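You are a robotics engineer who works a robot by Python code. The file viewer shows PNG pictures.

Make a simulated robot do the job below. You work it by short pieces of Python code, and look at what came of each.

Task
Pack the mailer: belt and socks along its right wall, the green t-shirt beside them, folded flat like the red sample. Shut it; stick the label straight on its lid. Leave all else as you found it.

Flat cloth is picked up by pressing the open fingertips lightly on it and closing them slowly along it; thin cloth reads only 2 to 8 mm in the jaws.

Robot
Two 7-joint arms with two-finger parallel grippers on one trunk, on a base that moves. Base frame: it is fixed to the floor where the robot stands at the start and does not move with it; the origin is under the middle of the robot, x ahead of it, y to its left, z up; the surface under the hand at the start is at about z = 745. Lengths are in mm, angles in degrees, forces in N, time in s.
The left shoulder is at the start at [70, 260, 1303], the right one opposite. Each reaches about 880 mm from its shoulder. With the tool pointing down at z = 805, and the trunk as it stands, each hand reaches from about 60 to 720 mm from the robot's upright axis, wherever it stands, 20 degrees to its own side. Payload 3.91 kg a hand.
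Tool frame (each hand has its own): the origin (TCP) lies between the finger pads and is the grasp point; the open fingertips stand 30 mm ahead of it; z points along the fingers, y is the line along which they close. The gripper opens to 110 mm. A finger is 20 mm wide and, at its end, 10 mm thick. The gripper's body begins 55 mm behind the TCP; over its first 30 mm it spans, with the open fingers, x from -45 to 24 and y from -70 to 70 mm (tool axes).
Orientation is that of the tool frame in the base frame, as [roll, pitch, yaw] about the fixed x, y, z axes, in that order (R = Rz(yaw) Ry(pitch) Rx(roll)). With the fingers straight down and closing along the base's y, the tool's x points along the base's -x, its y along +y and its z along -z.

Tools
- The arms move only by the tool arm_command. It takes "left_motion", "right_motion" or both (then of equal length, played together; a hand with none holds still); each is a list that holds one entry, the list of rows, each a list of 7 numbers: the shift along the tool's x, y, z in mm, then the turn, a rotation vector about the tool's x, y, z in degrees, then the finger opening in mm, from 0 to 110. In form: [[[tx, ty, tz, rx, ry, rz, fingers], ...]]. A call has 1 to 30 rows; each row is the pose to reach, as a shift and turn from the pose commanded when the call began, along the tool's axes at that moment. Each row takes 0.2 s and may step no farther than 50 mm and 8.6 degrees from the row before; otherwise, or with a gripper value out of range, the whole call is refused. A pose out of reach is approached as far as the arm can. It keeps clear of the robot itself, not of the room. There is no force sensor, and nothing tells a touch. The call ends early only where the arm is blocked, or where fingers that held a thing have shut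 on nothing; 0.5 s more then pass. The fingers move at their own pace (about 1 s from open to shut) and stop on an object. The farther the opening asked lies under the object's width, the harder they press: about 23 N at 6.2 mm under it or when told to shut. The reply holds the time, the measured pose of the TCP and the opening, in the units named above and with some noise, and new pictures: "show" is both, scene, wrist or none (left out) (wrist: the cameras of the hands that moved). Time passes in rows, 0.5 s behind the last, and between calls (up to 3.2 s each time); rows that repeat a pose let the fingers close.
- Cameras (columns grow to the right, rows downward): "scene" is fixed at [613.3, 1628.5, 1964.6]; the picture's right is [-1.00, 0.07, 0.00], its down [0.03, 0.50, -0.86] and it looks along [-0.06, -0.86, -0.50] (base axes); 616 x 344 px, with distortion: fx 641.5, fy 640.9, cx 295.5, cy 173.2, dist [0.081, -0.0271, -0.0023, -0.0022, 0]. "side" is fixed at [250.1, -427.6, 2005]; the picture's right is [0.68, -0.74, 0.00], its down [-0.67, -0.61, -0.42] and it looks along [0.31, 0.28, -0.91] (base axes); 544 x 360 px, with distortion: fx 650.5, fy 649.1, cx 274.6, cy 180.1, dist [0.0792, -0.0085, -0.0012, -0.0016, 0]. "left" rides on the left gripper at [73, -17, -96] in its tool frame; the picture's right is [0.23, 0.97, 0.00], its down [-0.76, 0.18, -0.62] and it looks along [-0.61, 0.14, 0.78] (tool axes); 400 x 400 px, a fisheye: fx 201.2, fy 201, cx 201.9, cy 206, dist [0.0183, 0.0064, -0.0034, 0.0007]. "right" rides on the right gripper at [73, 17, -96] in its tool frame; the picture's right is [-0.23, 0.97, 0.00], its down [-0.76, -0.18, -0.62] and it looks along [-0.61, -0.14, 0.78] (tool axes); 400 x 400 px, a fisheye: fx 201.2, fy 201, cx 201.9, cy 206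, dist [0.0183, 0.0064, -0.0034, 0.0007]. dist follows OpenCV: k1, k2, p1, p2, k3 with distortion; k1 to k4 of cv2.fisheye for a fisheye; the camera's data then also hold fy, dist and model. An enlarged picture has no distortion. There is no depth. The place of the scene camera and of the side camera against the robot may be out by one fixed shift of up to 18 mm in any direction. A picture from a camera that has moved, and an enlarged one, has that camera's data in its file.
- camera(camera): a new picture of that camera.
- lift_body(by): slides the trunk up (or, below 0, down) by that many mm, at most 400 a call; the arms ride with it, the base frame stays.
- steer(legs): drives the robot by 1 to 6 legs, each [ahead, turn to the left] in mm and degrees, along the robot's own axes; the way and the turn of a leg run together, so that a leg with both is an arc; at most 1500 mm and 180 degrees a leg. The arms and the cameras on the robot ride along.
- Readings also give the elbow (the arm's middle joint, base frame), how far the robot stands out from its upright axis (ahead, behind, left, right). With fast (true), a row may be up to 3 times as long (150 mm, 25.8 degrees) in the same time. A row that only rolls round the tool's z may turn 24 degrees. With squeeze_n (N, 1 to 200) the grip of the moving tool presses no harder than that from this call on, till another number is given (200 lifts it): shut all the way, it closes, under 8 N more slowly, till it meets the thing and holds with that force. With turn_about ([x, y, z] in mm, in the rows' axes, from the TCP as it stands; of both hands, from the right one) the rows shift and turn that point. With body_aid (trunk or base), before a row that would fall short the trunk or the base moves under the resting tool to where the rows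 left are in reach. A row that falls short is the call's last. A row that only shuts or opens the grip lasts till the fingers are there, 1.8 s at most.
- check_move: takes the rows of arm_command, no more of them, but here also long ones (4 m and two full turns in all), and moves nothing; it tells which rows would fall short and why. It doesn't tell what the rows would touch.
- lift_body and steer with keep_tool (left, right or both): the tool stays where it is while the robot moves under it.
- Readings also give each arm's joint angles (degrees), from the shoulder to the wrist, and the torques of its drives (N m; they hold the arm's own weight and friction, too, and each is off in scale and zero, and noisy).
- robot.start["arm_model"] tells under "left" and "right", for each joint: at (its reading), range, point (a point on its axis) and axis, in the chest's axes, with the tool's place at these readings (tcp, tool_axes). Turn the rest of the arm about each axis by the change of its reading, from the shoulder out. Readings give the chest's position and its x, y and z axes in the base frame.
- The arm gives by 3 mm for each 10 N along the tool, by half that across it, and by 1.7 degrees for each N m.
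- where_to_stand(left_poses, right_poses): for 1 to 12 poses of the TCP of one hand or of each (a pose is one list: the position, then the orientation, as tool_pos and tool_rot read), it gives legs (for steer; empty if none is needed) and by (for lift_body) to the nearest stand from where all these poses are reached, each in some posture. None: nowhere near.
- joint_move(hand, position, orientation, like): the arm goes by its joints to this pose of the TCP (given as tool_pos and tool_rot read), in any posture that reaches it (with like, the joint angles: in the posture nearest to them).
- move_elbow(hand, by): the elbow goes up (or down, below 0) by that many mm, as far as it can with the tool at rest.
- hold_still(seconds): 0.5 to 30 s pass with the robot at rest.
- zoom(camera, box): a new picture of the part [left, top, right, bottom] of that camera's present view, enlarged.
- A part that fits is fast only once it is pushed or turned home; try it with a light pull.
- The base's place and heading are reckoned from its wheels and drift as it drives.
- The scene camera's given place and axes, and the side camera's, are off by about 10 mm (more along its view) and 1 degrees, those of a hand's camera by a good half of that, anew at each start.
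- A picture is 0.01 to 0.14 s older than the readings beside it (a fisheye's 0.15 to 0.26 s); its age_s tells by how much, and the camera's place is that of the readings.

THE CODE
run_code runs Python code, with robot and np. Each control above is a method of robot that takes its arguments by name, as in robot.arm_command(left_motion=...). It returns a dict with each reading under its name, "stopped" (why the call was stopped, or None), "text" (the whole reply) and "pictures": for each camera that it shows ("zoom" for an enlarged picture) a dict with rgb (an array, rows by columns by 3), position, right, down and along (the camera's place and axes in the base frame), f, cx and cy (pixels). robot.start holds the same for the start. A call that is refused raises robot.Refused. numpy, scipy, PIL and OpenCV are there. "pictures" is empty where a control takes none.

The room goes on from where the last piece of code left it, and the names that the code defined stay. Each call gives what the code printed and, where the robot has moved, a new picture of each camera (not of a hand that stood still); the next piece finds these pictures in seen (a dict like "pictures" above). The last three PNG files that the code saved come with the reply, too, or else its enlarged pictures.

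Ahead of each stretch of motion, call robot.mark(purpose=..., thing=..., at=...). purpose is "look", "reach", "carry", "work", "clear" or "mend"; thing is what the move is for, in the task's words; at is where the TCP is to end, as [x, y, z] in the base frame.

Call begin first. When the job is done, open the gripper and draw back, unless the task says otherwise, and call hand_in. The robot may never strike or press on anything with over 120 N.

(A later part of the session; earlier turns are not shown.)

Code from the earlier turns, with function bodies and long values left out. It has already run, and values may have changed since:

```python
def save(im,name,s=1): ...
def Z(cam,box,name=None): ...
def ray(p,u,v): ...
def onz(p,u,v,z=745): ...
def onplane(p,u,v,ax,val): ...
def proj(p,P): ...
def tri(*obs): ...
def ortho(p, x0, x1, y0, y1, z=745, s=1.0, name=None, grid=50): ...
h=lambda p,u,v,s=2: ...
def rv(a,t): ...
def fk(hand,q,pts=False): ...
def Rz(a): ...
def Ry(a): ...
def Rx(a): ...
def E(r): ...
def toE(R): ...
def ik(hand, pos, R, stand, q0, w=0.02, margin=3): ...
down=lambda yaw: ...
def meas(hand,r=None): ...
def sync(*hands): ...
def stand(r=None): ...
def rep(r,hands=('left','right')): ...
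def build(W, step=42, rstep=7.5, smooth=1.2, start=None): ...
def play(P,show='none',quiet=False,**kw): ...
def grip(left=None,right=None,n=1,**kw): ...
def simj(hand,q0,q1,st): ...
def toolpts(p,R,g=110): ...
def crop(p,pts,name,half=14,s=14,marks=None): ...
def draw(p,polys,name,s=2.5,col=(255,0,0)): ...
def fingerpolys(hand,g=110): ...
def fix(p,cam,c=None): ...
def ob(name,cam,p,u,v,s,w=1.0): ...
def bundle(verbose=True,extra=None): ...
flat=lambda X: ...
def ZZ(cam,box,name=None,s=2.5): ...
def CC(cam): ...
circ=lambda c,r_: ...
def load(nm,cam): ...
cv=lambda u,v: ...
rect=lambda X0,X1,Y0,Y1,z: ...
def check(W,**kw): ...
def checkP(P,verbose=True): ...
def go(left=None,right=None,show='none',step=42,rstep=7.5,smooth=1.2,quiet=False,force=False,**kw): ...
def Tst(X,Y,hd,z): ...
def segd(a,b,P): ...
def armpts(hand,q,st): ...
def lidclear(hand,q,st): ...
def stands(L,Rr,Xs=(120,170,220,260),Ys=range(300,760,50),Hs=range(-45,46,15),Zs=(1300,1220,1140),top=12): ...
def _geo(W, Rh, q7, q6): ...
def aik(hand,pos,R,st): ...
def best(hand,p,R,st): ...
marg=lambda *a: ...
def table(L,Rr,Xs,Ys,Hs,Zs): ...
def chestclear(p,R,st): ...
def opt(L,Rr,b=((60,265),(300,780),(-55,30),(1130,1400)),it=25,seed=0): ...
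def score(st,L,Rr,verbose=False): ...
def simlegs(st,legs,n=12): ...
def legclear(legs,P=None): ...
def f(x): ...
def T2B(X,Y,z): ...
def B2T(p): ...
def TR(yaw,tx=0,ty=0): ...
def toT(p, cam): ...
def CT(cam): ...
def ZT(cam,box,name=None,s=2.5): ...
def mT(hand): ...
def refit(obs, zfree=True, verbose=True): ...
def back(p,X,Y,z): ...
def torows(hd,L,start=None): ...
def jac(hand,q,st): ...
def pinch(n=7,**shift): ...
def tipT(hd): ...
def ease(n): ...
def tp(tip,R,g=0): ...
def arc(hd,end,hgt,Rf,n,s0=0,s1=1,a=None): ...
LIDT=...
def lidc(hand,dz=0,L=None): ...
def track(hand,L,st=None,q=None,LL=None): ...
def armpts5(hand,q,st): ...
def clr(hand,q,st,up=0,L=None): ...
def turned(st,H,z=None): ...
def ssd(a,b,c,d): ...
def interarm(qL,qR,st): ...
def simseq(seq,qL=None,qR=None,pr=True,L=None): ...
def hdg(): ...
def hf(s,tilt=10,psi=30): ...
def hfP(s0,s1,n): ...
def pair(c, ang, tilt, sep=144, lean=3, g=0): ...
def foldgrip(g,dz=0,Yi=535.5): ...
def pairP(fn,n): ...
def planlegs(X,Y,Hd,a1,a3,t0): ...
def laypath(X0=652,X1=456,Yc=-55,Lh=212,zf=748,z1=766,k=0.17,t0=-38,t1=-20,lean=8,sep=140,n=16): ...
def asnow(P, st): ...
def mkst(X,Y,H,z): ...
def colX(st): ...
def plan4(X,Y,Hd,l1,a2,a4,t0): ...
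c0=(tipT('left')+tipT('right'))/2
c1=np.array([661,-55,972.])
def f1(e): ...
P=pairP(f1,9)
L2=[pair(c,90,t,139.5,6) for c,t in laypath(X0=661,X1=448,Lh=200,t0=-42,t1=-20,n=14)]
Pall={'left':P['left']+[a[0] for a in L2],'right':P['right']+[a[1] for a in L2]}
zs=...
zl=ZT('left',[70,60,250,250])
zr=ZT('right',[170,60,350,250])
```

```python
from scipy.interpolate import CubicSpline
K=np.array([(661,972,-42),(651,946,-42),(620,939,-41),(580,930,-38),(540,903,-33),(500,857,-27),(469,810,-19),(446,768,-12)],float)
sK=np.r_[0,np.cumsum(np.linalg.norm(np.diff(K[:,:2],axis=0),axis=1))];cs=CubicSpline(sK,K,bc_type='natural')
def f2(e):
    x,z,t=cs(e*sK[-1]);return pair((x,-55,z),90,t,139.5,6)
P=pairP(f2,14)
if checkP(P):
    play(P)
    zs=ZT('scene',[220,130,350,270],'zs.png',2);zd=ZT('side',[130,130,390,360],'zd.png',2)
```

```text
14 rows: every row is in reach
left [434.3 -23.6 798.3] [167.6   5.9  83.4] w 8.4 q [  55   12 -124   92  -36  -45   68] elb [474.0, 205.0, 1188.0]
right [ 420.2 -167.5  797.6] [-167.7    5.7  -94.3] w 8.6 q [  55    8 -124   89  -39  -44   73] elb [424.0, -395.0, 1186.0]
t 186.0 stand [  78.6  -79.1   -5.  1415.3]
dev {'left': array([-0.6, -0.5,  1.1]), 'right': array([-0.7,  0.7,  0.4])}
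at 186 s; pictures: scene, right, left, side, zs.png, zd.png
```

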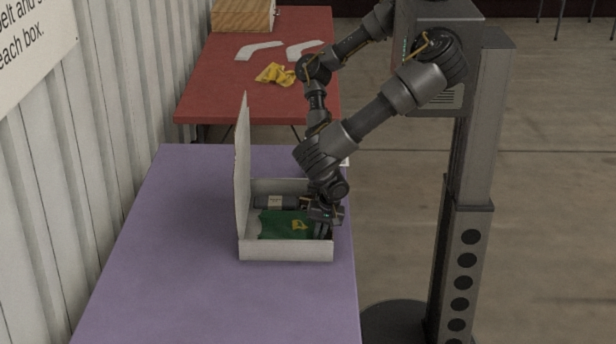

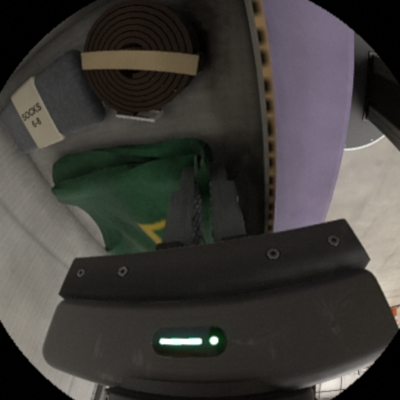

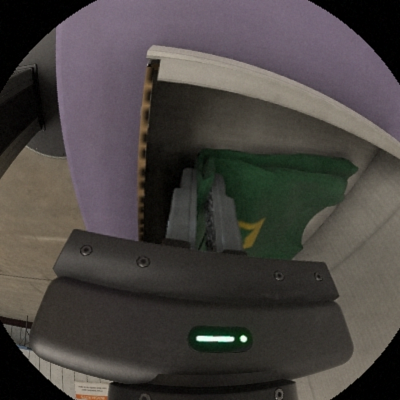

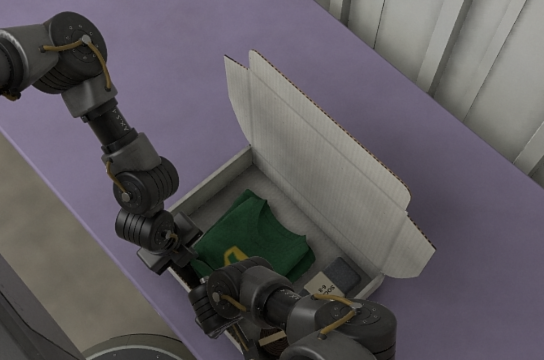

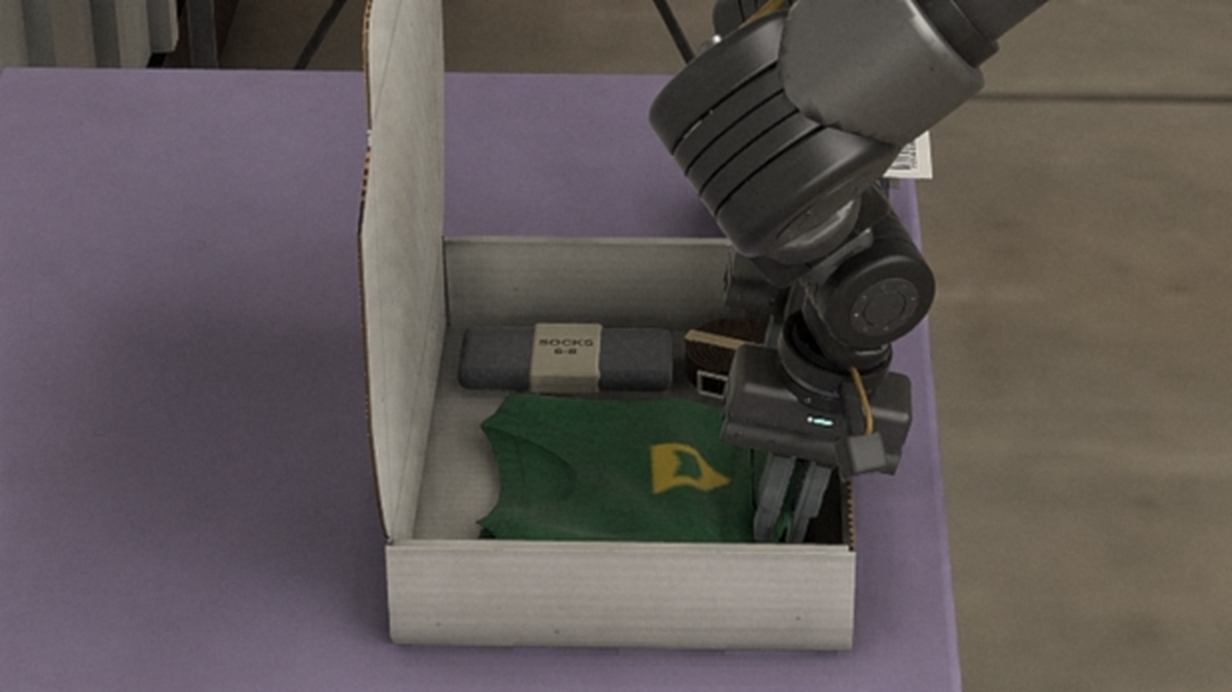

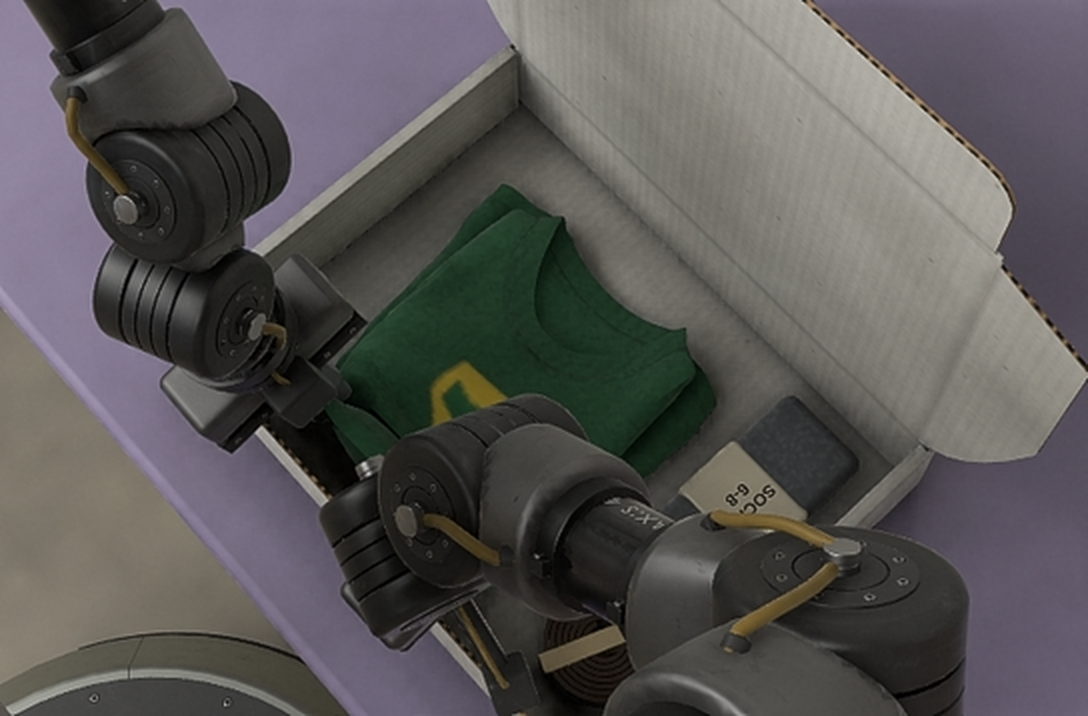

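```python
zl=ZT('left',[130,110,290,260]);zr=ZT('right',[130,110,290,260])
save(np.hstack([zl['rgb'],zr['rgb']]),'zlr.png',2)
zs2=ZT('scene',[295,200,345,250],'zs2.png',2)
```

```text
at 186 s; pictures: zlr.png, zs2.png
```

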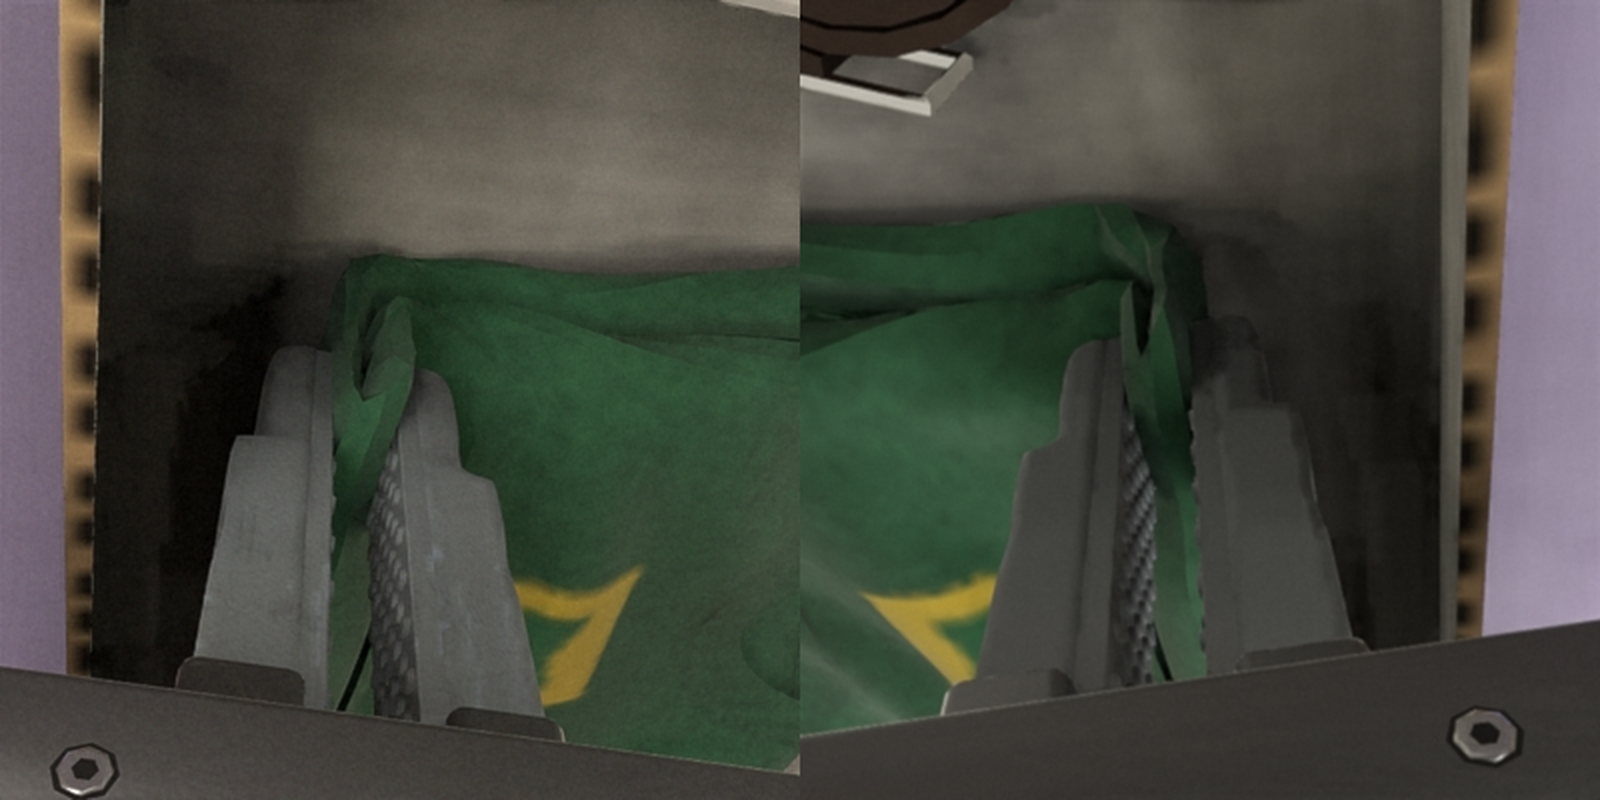

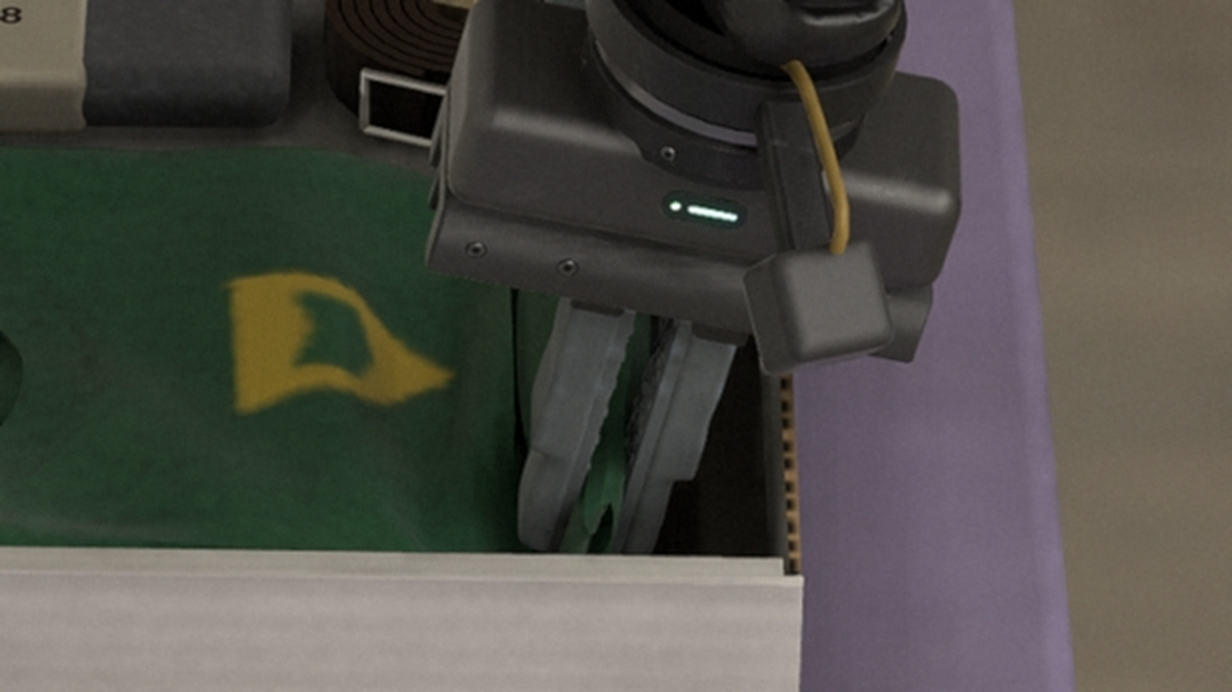

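```python
l1,r1=pair((449,-55,768),90,-12,139.5,6,24)
l2,r2=pair((443,-55,800),90,-8,139.5,6,26)
l3,r3=pair((440,-55,835),90,-5,145,6,30)
l4,r4=pair((450,-60,905),90,-10,190,6,30)
robot.mark(purpose='clear',thing='green t-shirt',at=[float(x) for x in T2B(450,-60,935)])
go(left=[l1+(42,3),l2+(22,),l3+(30,),l4],right=[r1+(42,3),r2+(22,),r3+(30,),r4])
zs=ZT('scene',[220,130,350,270],'zs.png',2)
```

```text
left [442.1  -2.4 934.4] [170.    6.2  83.5] w 28.6 q [  70   17 -117  116  -62  -42   94] elb [520.0, 226.0, 1275.0]
right [ 423.6 -198.4  934.6] [-169.9    5.8  -94.6] w 28.7 q [  70   13 -117  115  -64  -42   98] elb [467.0, -432.0, 1273.0]
t 188.8 stand [  79.4  -78.5   -5.  1415.1]
dev {'left': array([0.2, 1. , 0. ]), 'right': array([0.6, 0.4, 0.2])}
at 189 s; pictures: scene, right, left, side, zs.png
```

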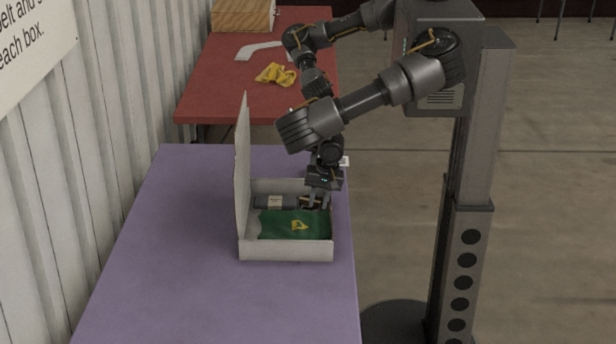

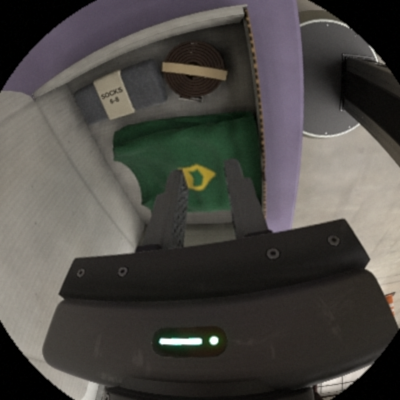

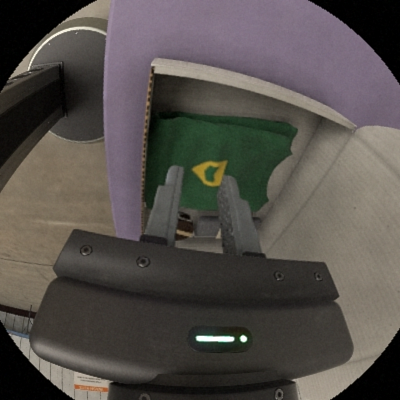

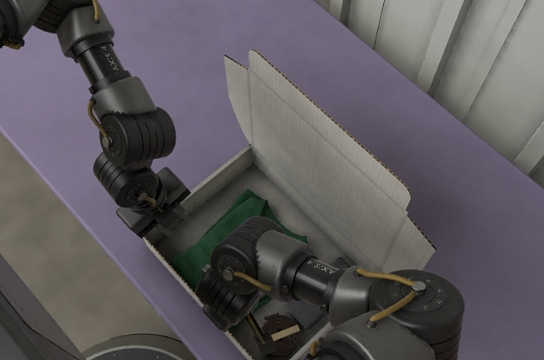

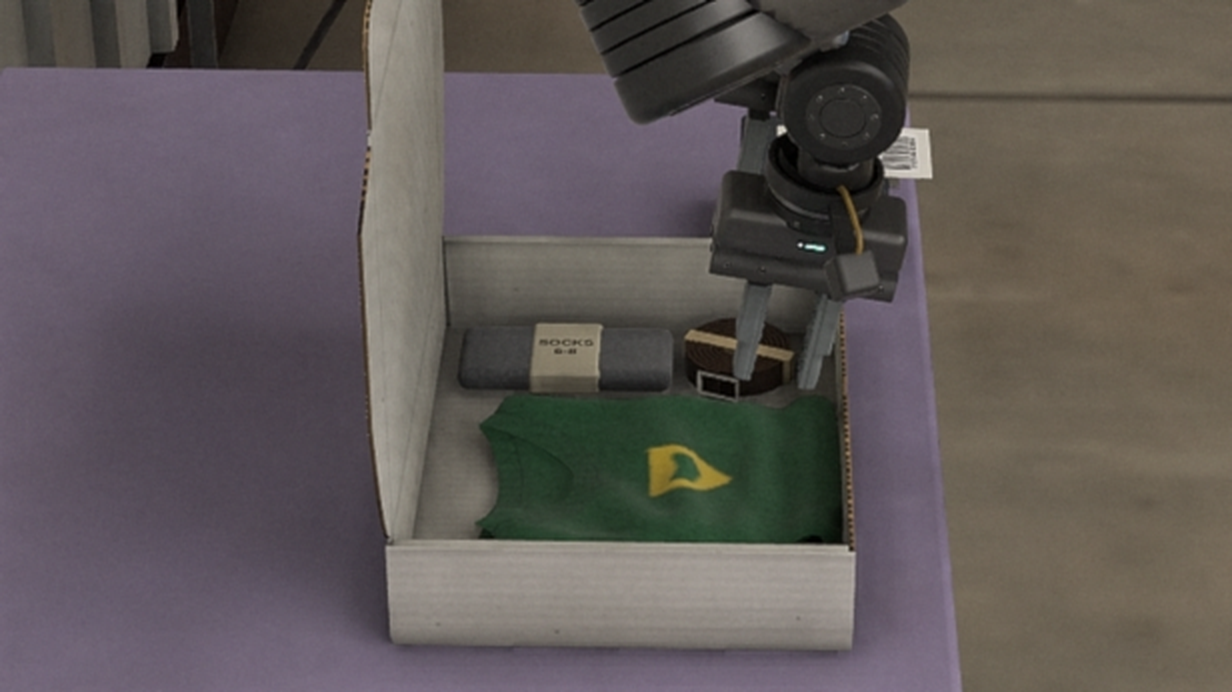

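```python
zl=ZT('left',[130,90,310,240]);zr=ZT('right',[100,90,280,240])
save(np.hstack([zl['rgb'],zr['rgb']]),'zlr.png',2)
zl2=ZT('left',[135,100,205,220]);zr2=ZT('right',[200,100,275,220])
save(np.hstack([zl2['rgb'],zr2['rgb']]),'zlr2.png',2)
zs2=ZT('scene',[290,200,340,250],'zs2.png',2)
```

```text
at 189 s; pictures: zlr.png, zlr2.png, zs2.png
```

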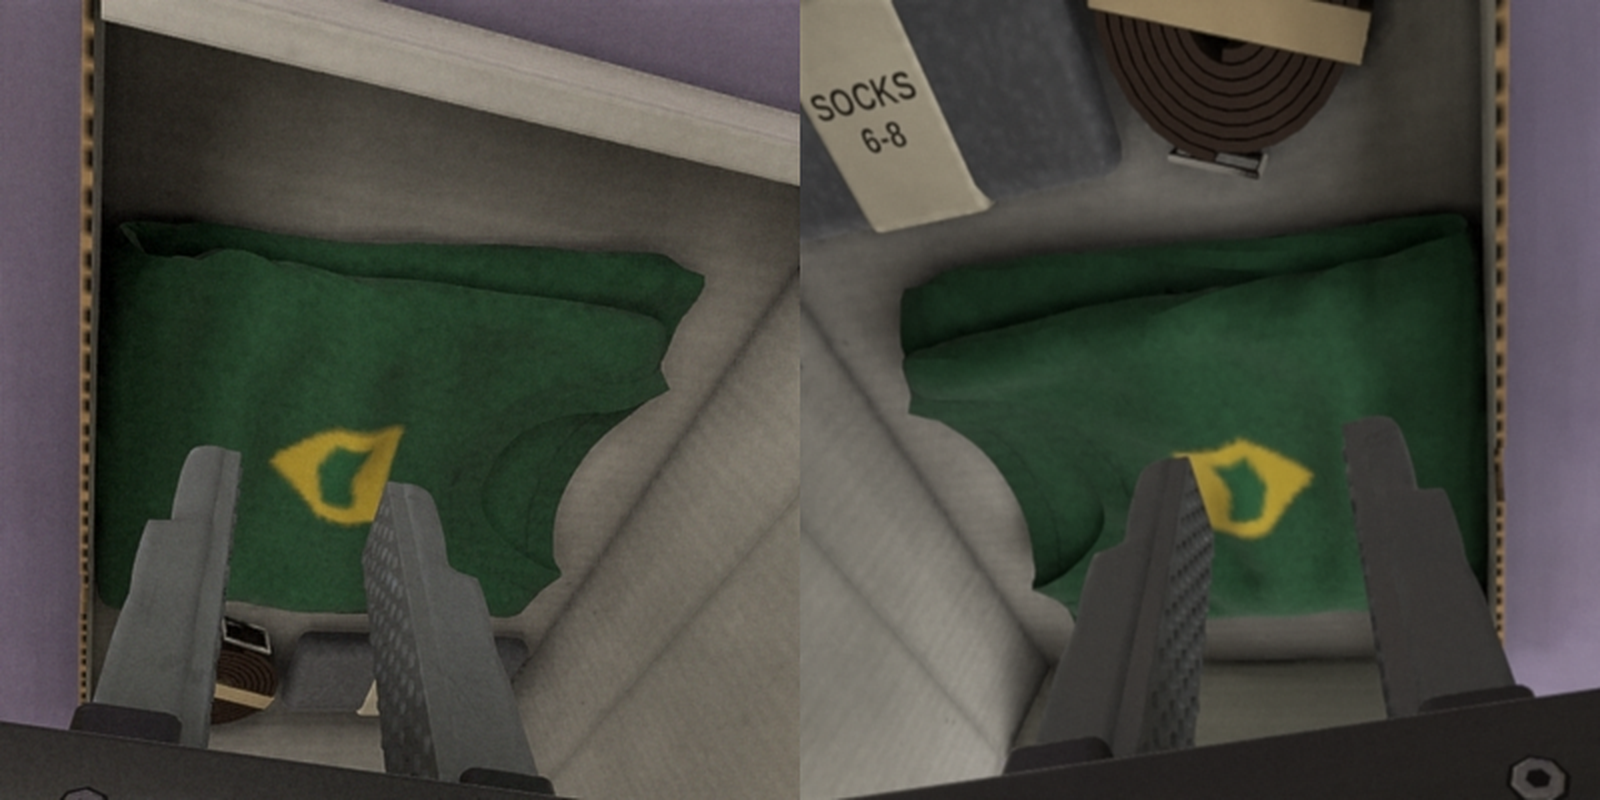

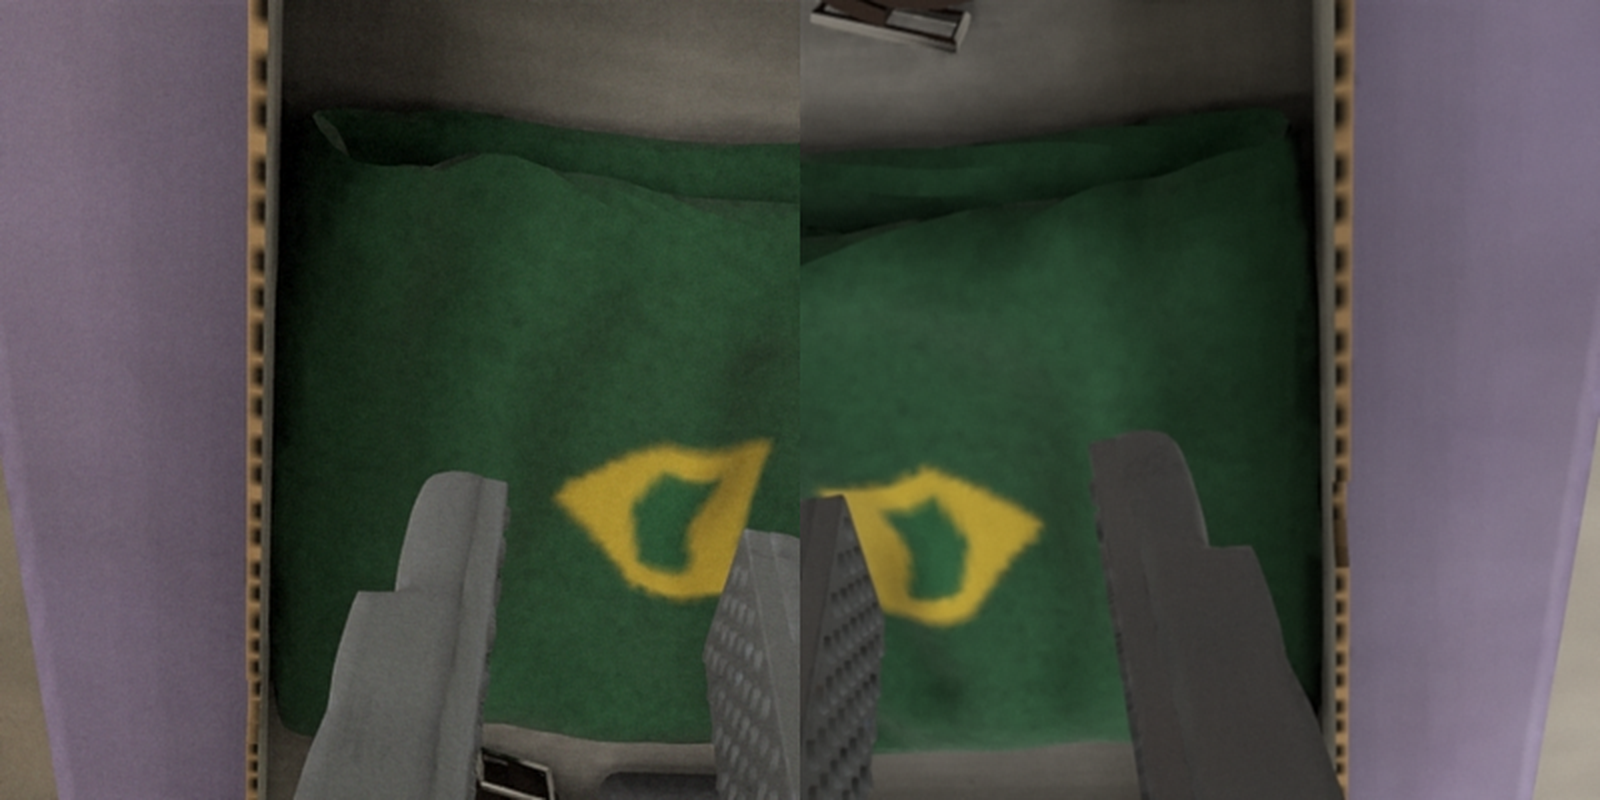

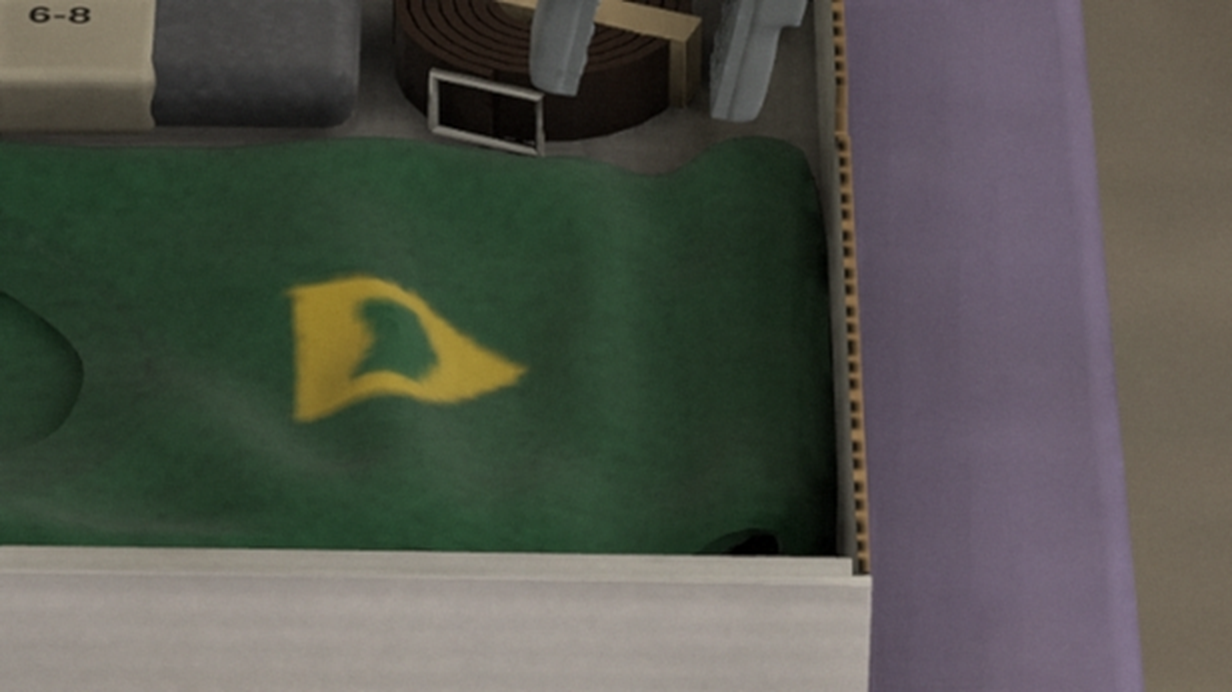

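```python
zd=ZT('side',[170,160,330,300],'zd.png',2)
print('neckL',tri(h(zl,668,388),h(zr,232,588),h(zs,476,523)))
print('neckR',tri(h(zl,562,577),h(zr,110,412),h(zs,479,426)))
print('crest tip',tri(h(zl,272,461),h(zr,513,476),h(zs,733,478)))
print('shR',tri(h(zr,105,357),h(zs,508,396),h(zl,520,613)))
print('hemL',onz(*h(zl,704,275),751),'hemR',onz(*h(zr,103,290),751),'shL',onz(*h(zl,665,325),760))
print('foldL',onz(*h(zl2,315,115),756),'foldR',onz(*h(zr2,487,120),756),'fold mid',onz(*h(zl2,272,600),760),onz(*h(zr2,522,600),760))
print('rim',onz(*h(zl2,266,400),821),onz(*h(zr2,535,400),821),onz(*h(zl2,248,400),821),onz(*h(zr2,553,400),821))
print('wall foot',onz(*h(zl2,282,30),749),onz(*h(zr2,510,30),749))
ortho(zl,380,700,-290,120,758,2,'ol.png',50);ortho(zr,380,700,-290,120,758,2,'or.png',50)
```

```text
neckL (array([640.8,   5.4, 767.9]), [2.6, 1.8, 2.0])
neckR (array([ 646.5, -107.2,  769.5]), [3.2, 1.9, 1.7])
crest tip (array([475.5, -52.4, 766.2]), [1.9, 0.6, 2.2])
shR (array([ 629.1, -133.2,  775.2]), [2.9, 2.5, 4.6])
hemL [641.9  49.3 751. ] hemR [ 629.5 -152.5  751. ] shL [630.2  30.3 760. ]
foldL [410.3  31.1 756. ] foldR [ 409.2 -142.9  756. ] fold mid [ 404.8 -101.1  760. ] [403.8 -14.7 760. ]
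rim [403.4   2.7 821. ] [ 403.7 -115.8  821. ] [400.2   2.3 821. ] [ 400.5 -115.4  821. ]
wall foot [403.   43.9 749. ] [ 404. -157.  749.]
at 189 s; pictures: zd.png, ol.png, or.png
```

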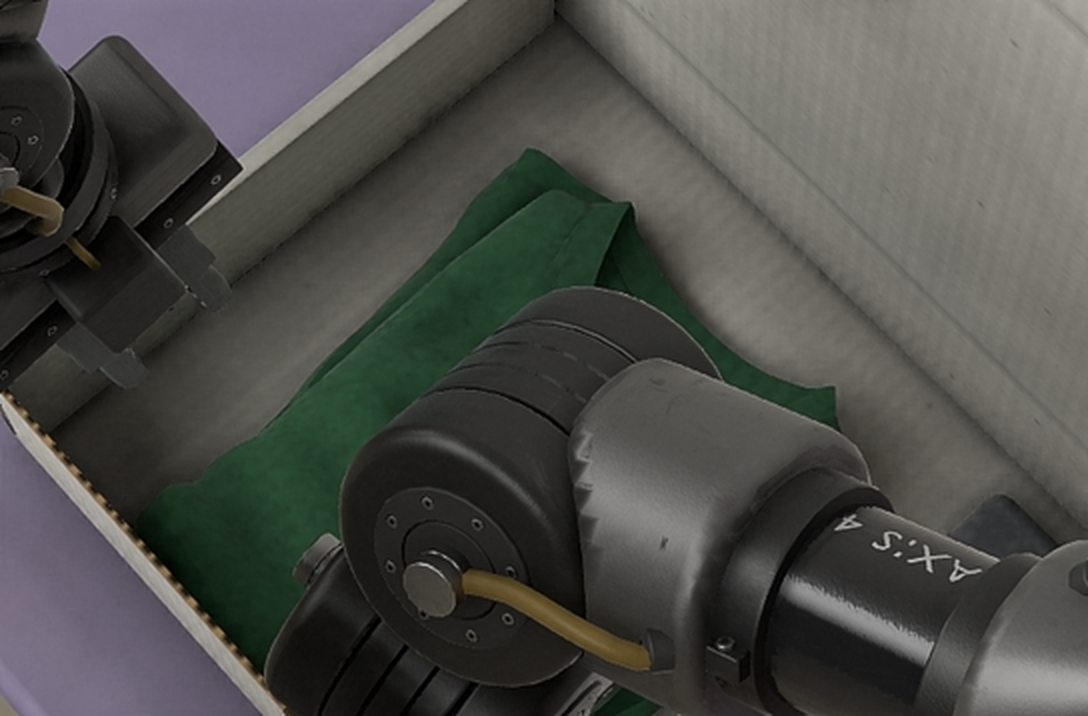

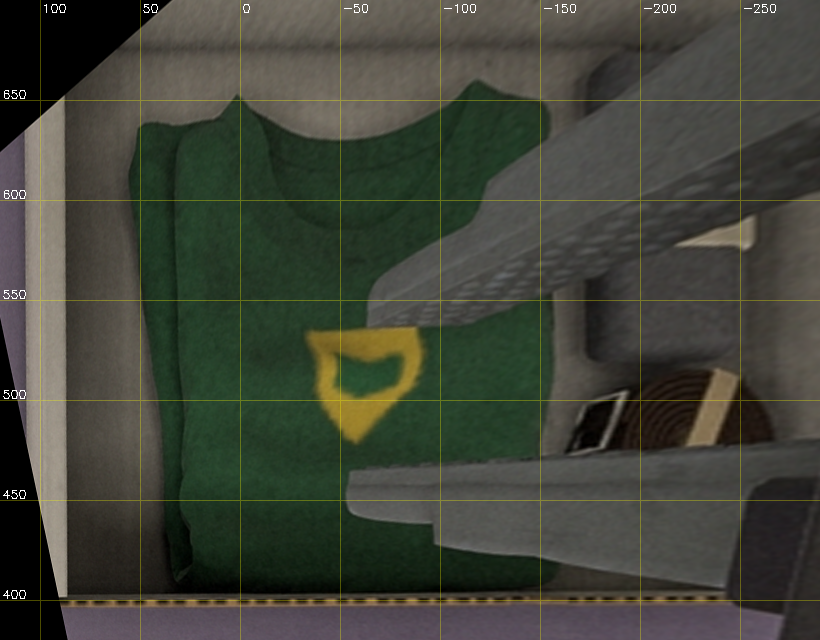

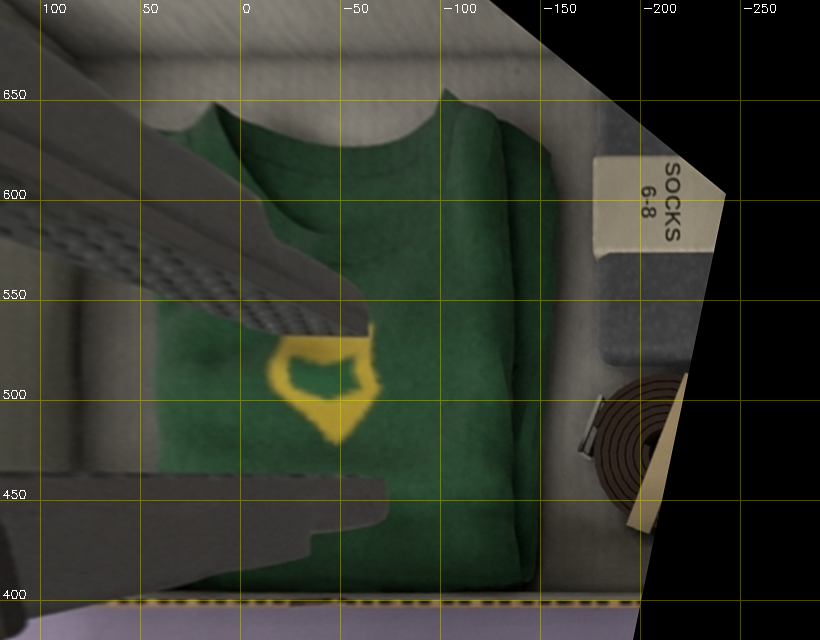

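```python
l1,r1=pair((530,-53,850),90,-10,130,9,0)
l2,r2=pair((570,-53,790),90,-10,112,10,0)
l3,r3=pair((572,-53,759),90,-10,112,10,0)
robot.mark(purpose='reach',thing='green t-shirt',at=[float(x) for x in T2B(567,-53,789)])
go(left=[l1,l2,l3+(16,)],right=[r1,r2,r3+(16,)])
zl=ZT('left',[110,90,310,260]);zr=ZT('right',[100,90,300,260])
save(np.hstack([zl['rgb'],zr['rgb']]),'zlr.png',2)
```

```text
left [560.5 -44.6 788.7] [169.8   9.8  82.7] w 0.0 q [  58    9 -118   68  -33  -20   53] elb [485.0, 182.0, 1202.0]
right [ 548.7 -166.4  788.9] [-170.     9.6  -93.7] w 0.0 q [  58    5 -118   64  -35  -20   57] elb [437.0, -377.0, 1200.0]
t 190.8 stand [  78.6  -78.8   -5.  1415.3]
dev {'left': array([0. , 0.3, 0.6]), 'right': array([-0. ,  0.4,  0.8])}
at 191 s; pictures: scene, right, left, side, zlr.png
```

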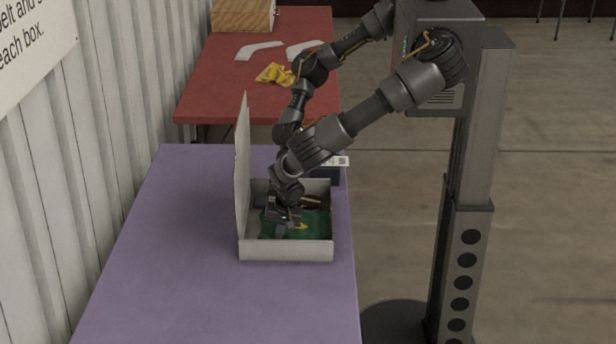

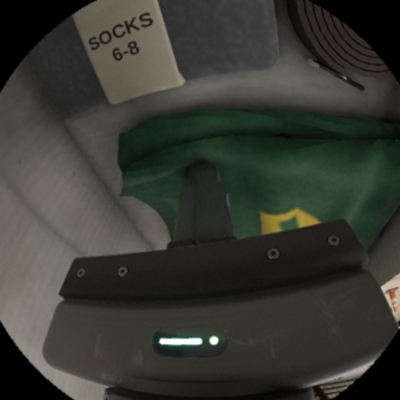

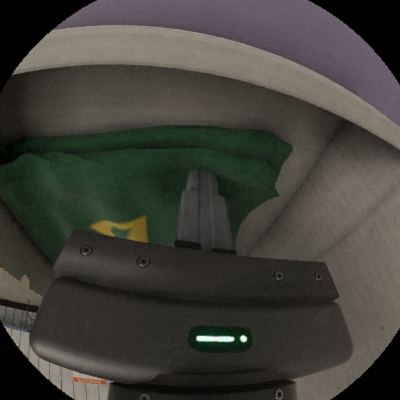

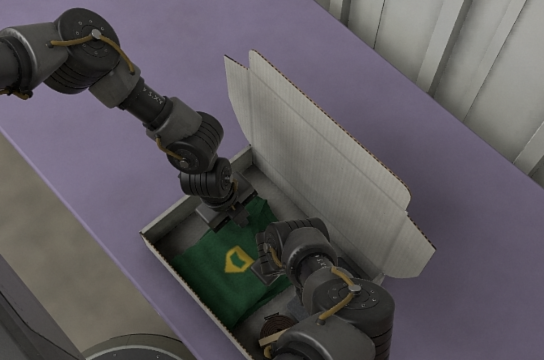

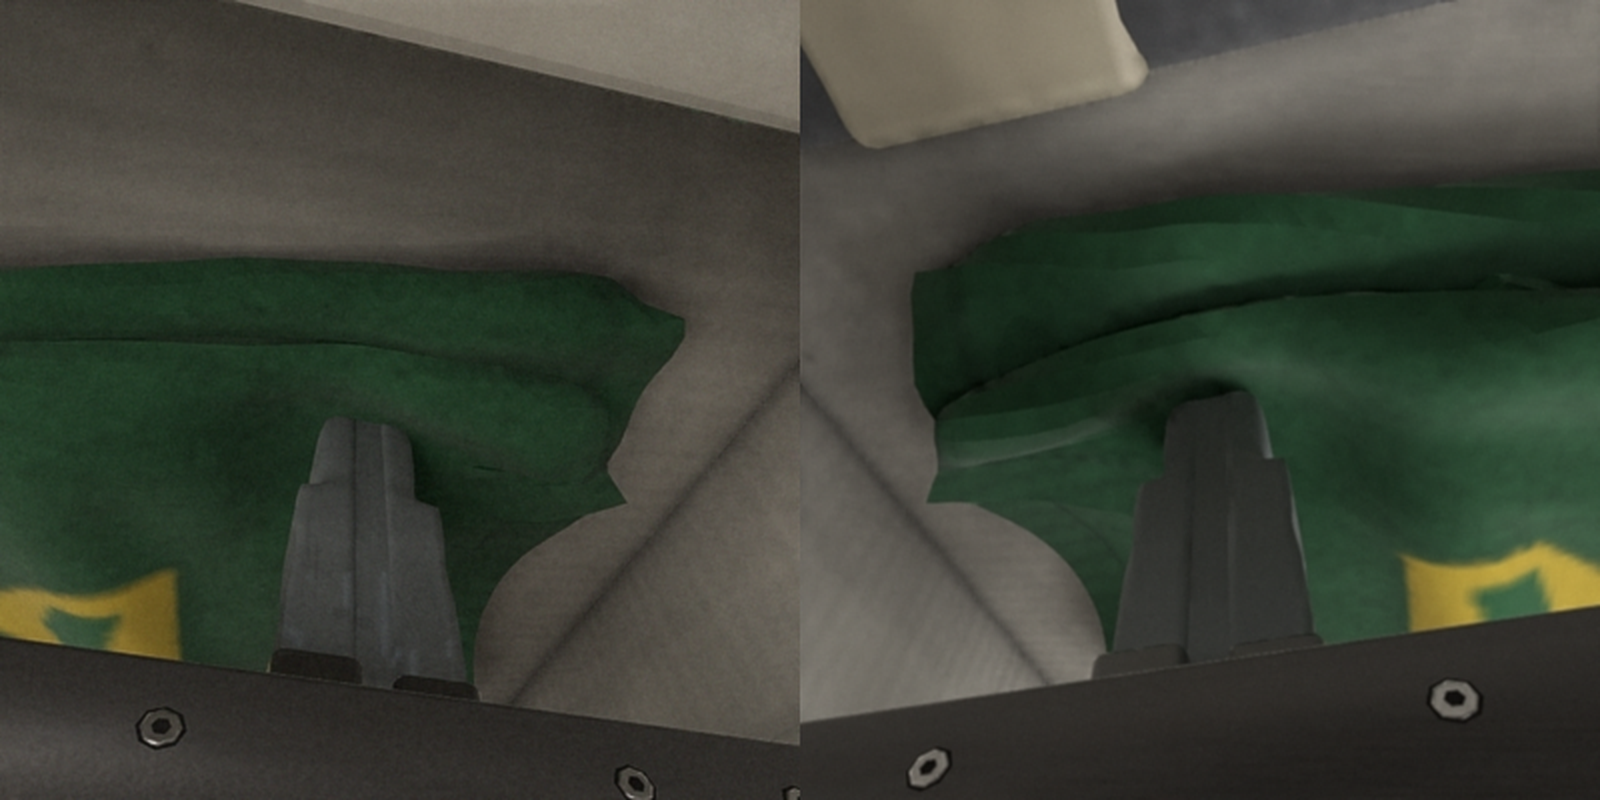

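```python
l3,r3=pair((590,-53,758),90,-10,112,10,0)
robot.mark(purpose='work',thing='green t-shirt',at=[float(x) for x in T2B(585,-53,788)])
go(left=[l3+(7,)],right=[r3+(7,)])
zl=ZT('left',[110,90,310,260]);zr=ZT('right',[100,90,300,260])
save(np.hstack([zl['rgb'],zr['rgb']]),'zlr.png',2)
zs=ZT('scene',[220,170,350,270],'zs.png',2)
```

```text
left [577.  -47.2 788.4] [169.9   9.9  82.6] w 0.0 q [  58    8 -118   63  -34  -17   52] elb [486.0, 173.0, 1203.0]
right [ 566.6 -168.   788.5] [-170.1    9.7  -93.8] w 0.0 q [  58    4 -118   60  -35  -17   55] elb [438.0, -369.0, 1201.0]
t 192.5 stand [  78.   -78.8   -5.  1415.2]
dev {'left': array([-1.4, -0.6,  1.3]), 'right': array([-0. ,  0.5,  1.4])}
at 193 s; pictures: scene, right, left, side, zlr.png, zs.png
```

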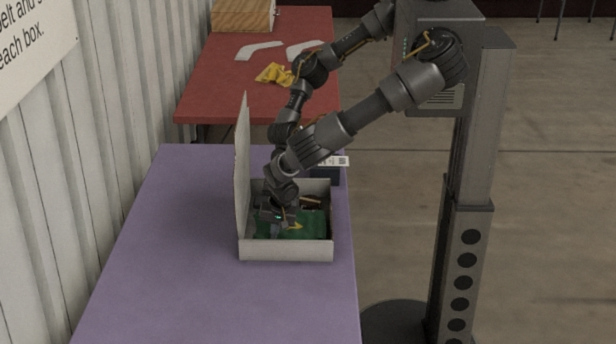

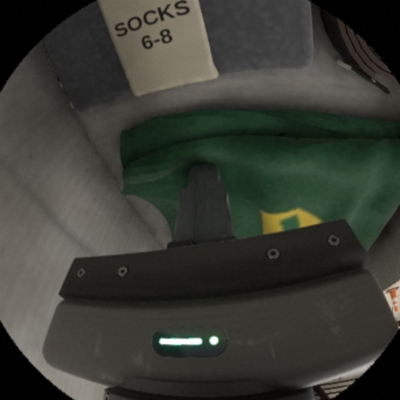

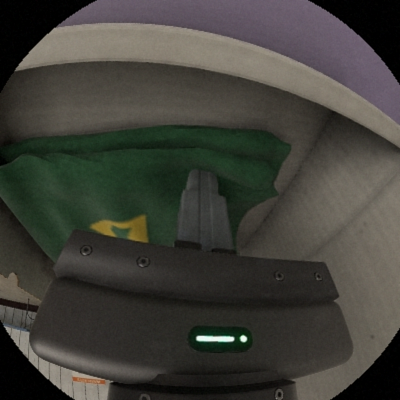

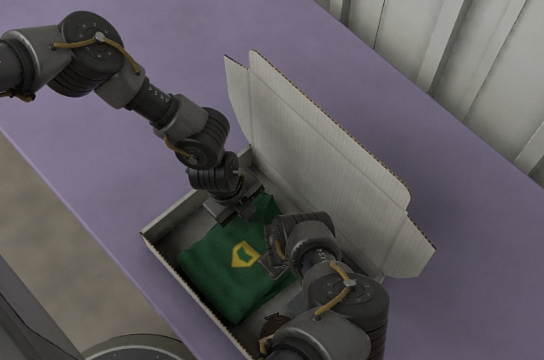

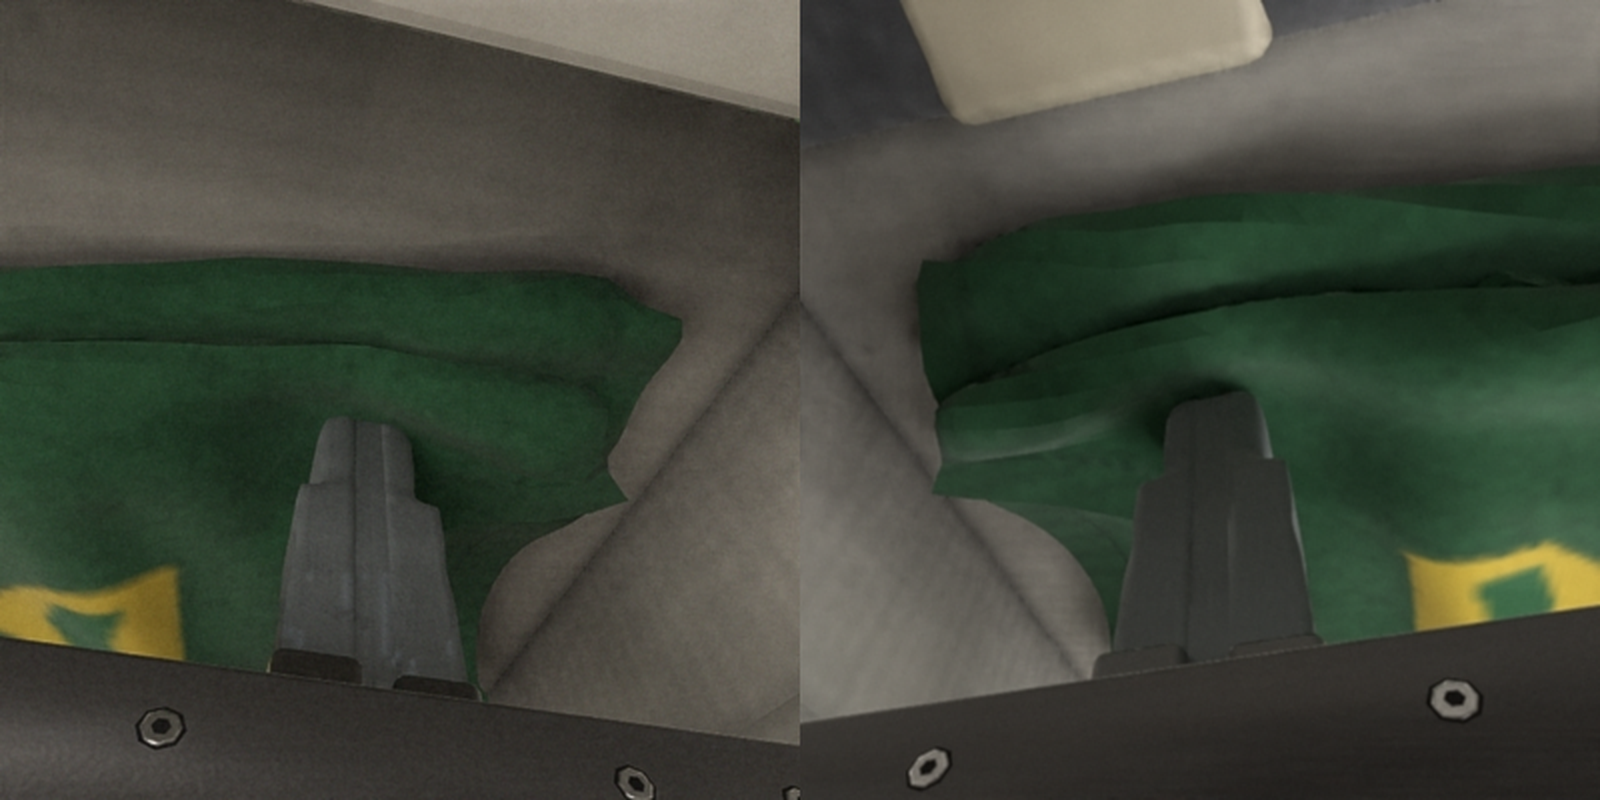

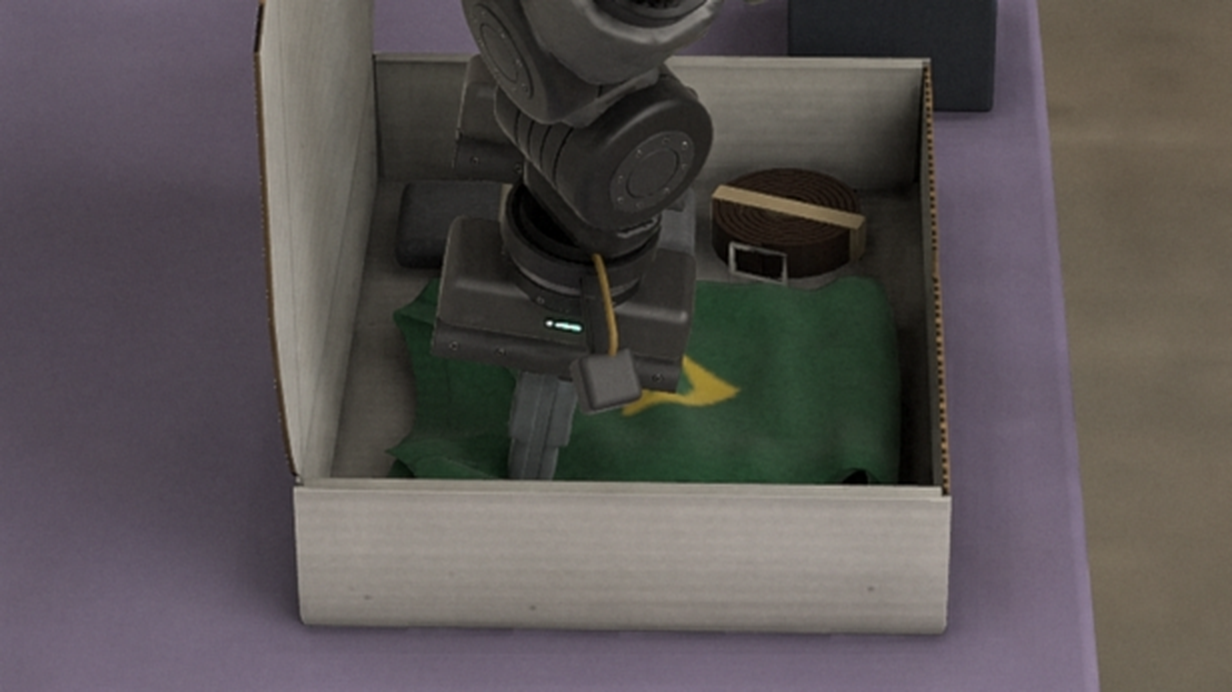

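```python
za=ZT('side',[205,40,325,170],'za.png',2);zb=ZT('side',[345,160,455,295],'zb.png',2);zc=ZT('scene',[210,85,290,245],'zc.png',2)
print(LIDT.shape,LIDT.min(0),LIDT.max(0))
```

```text
(548, 3) [ 684. -328.  830.] [ 684.  158. 1157.]
at 198 s; pictures: za.png, zb.png, zc.png
```

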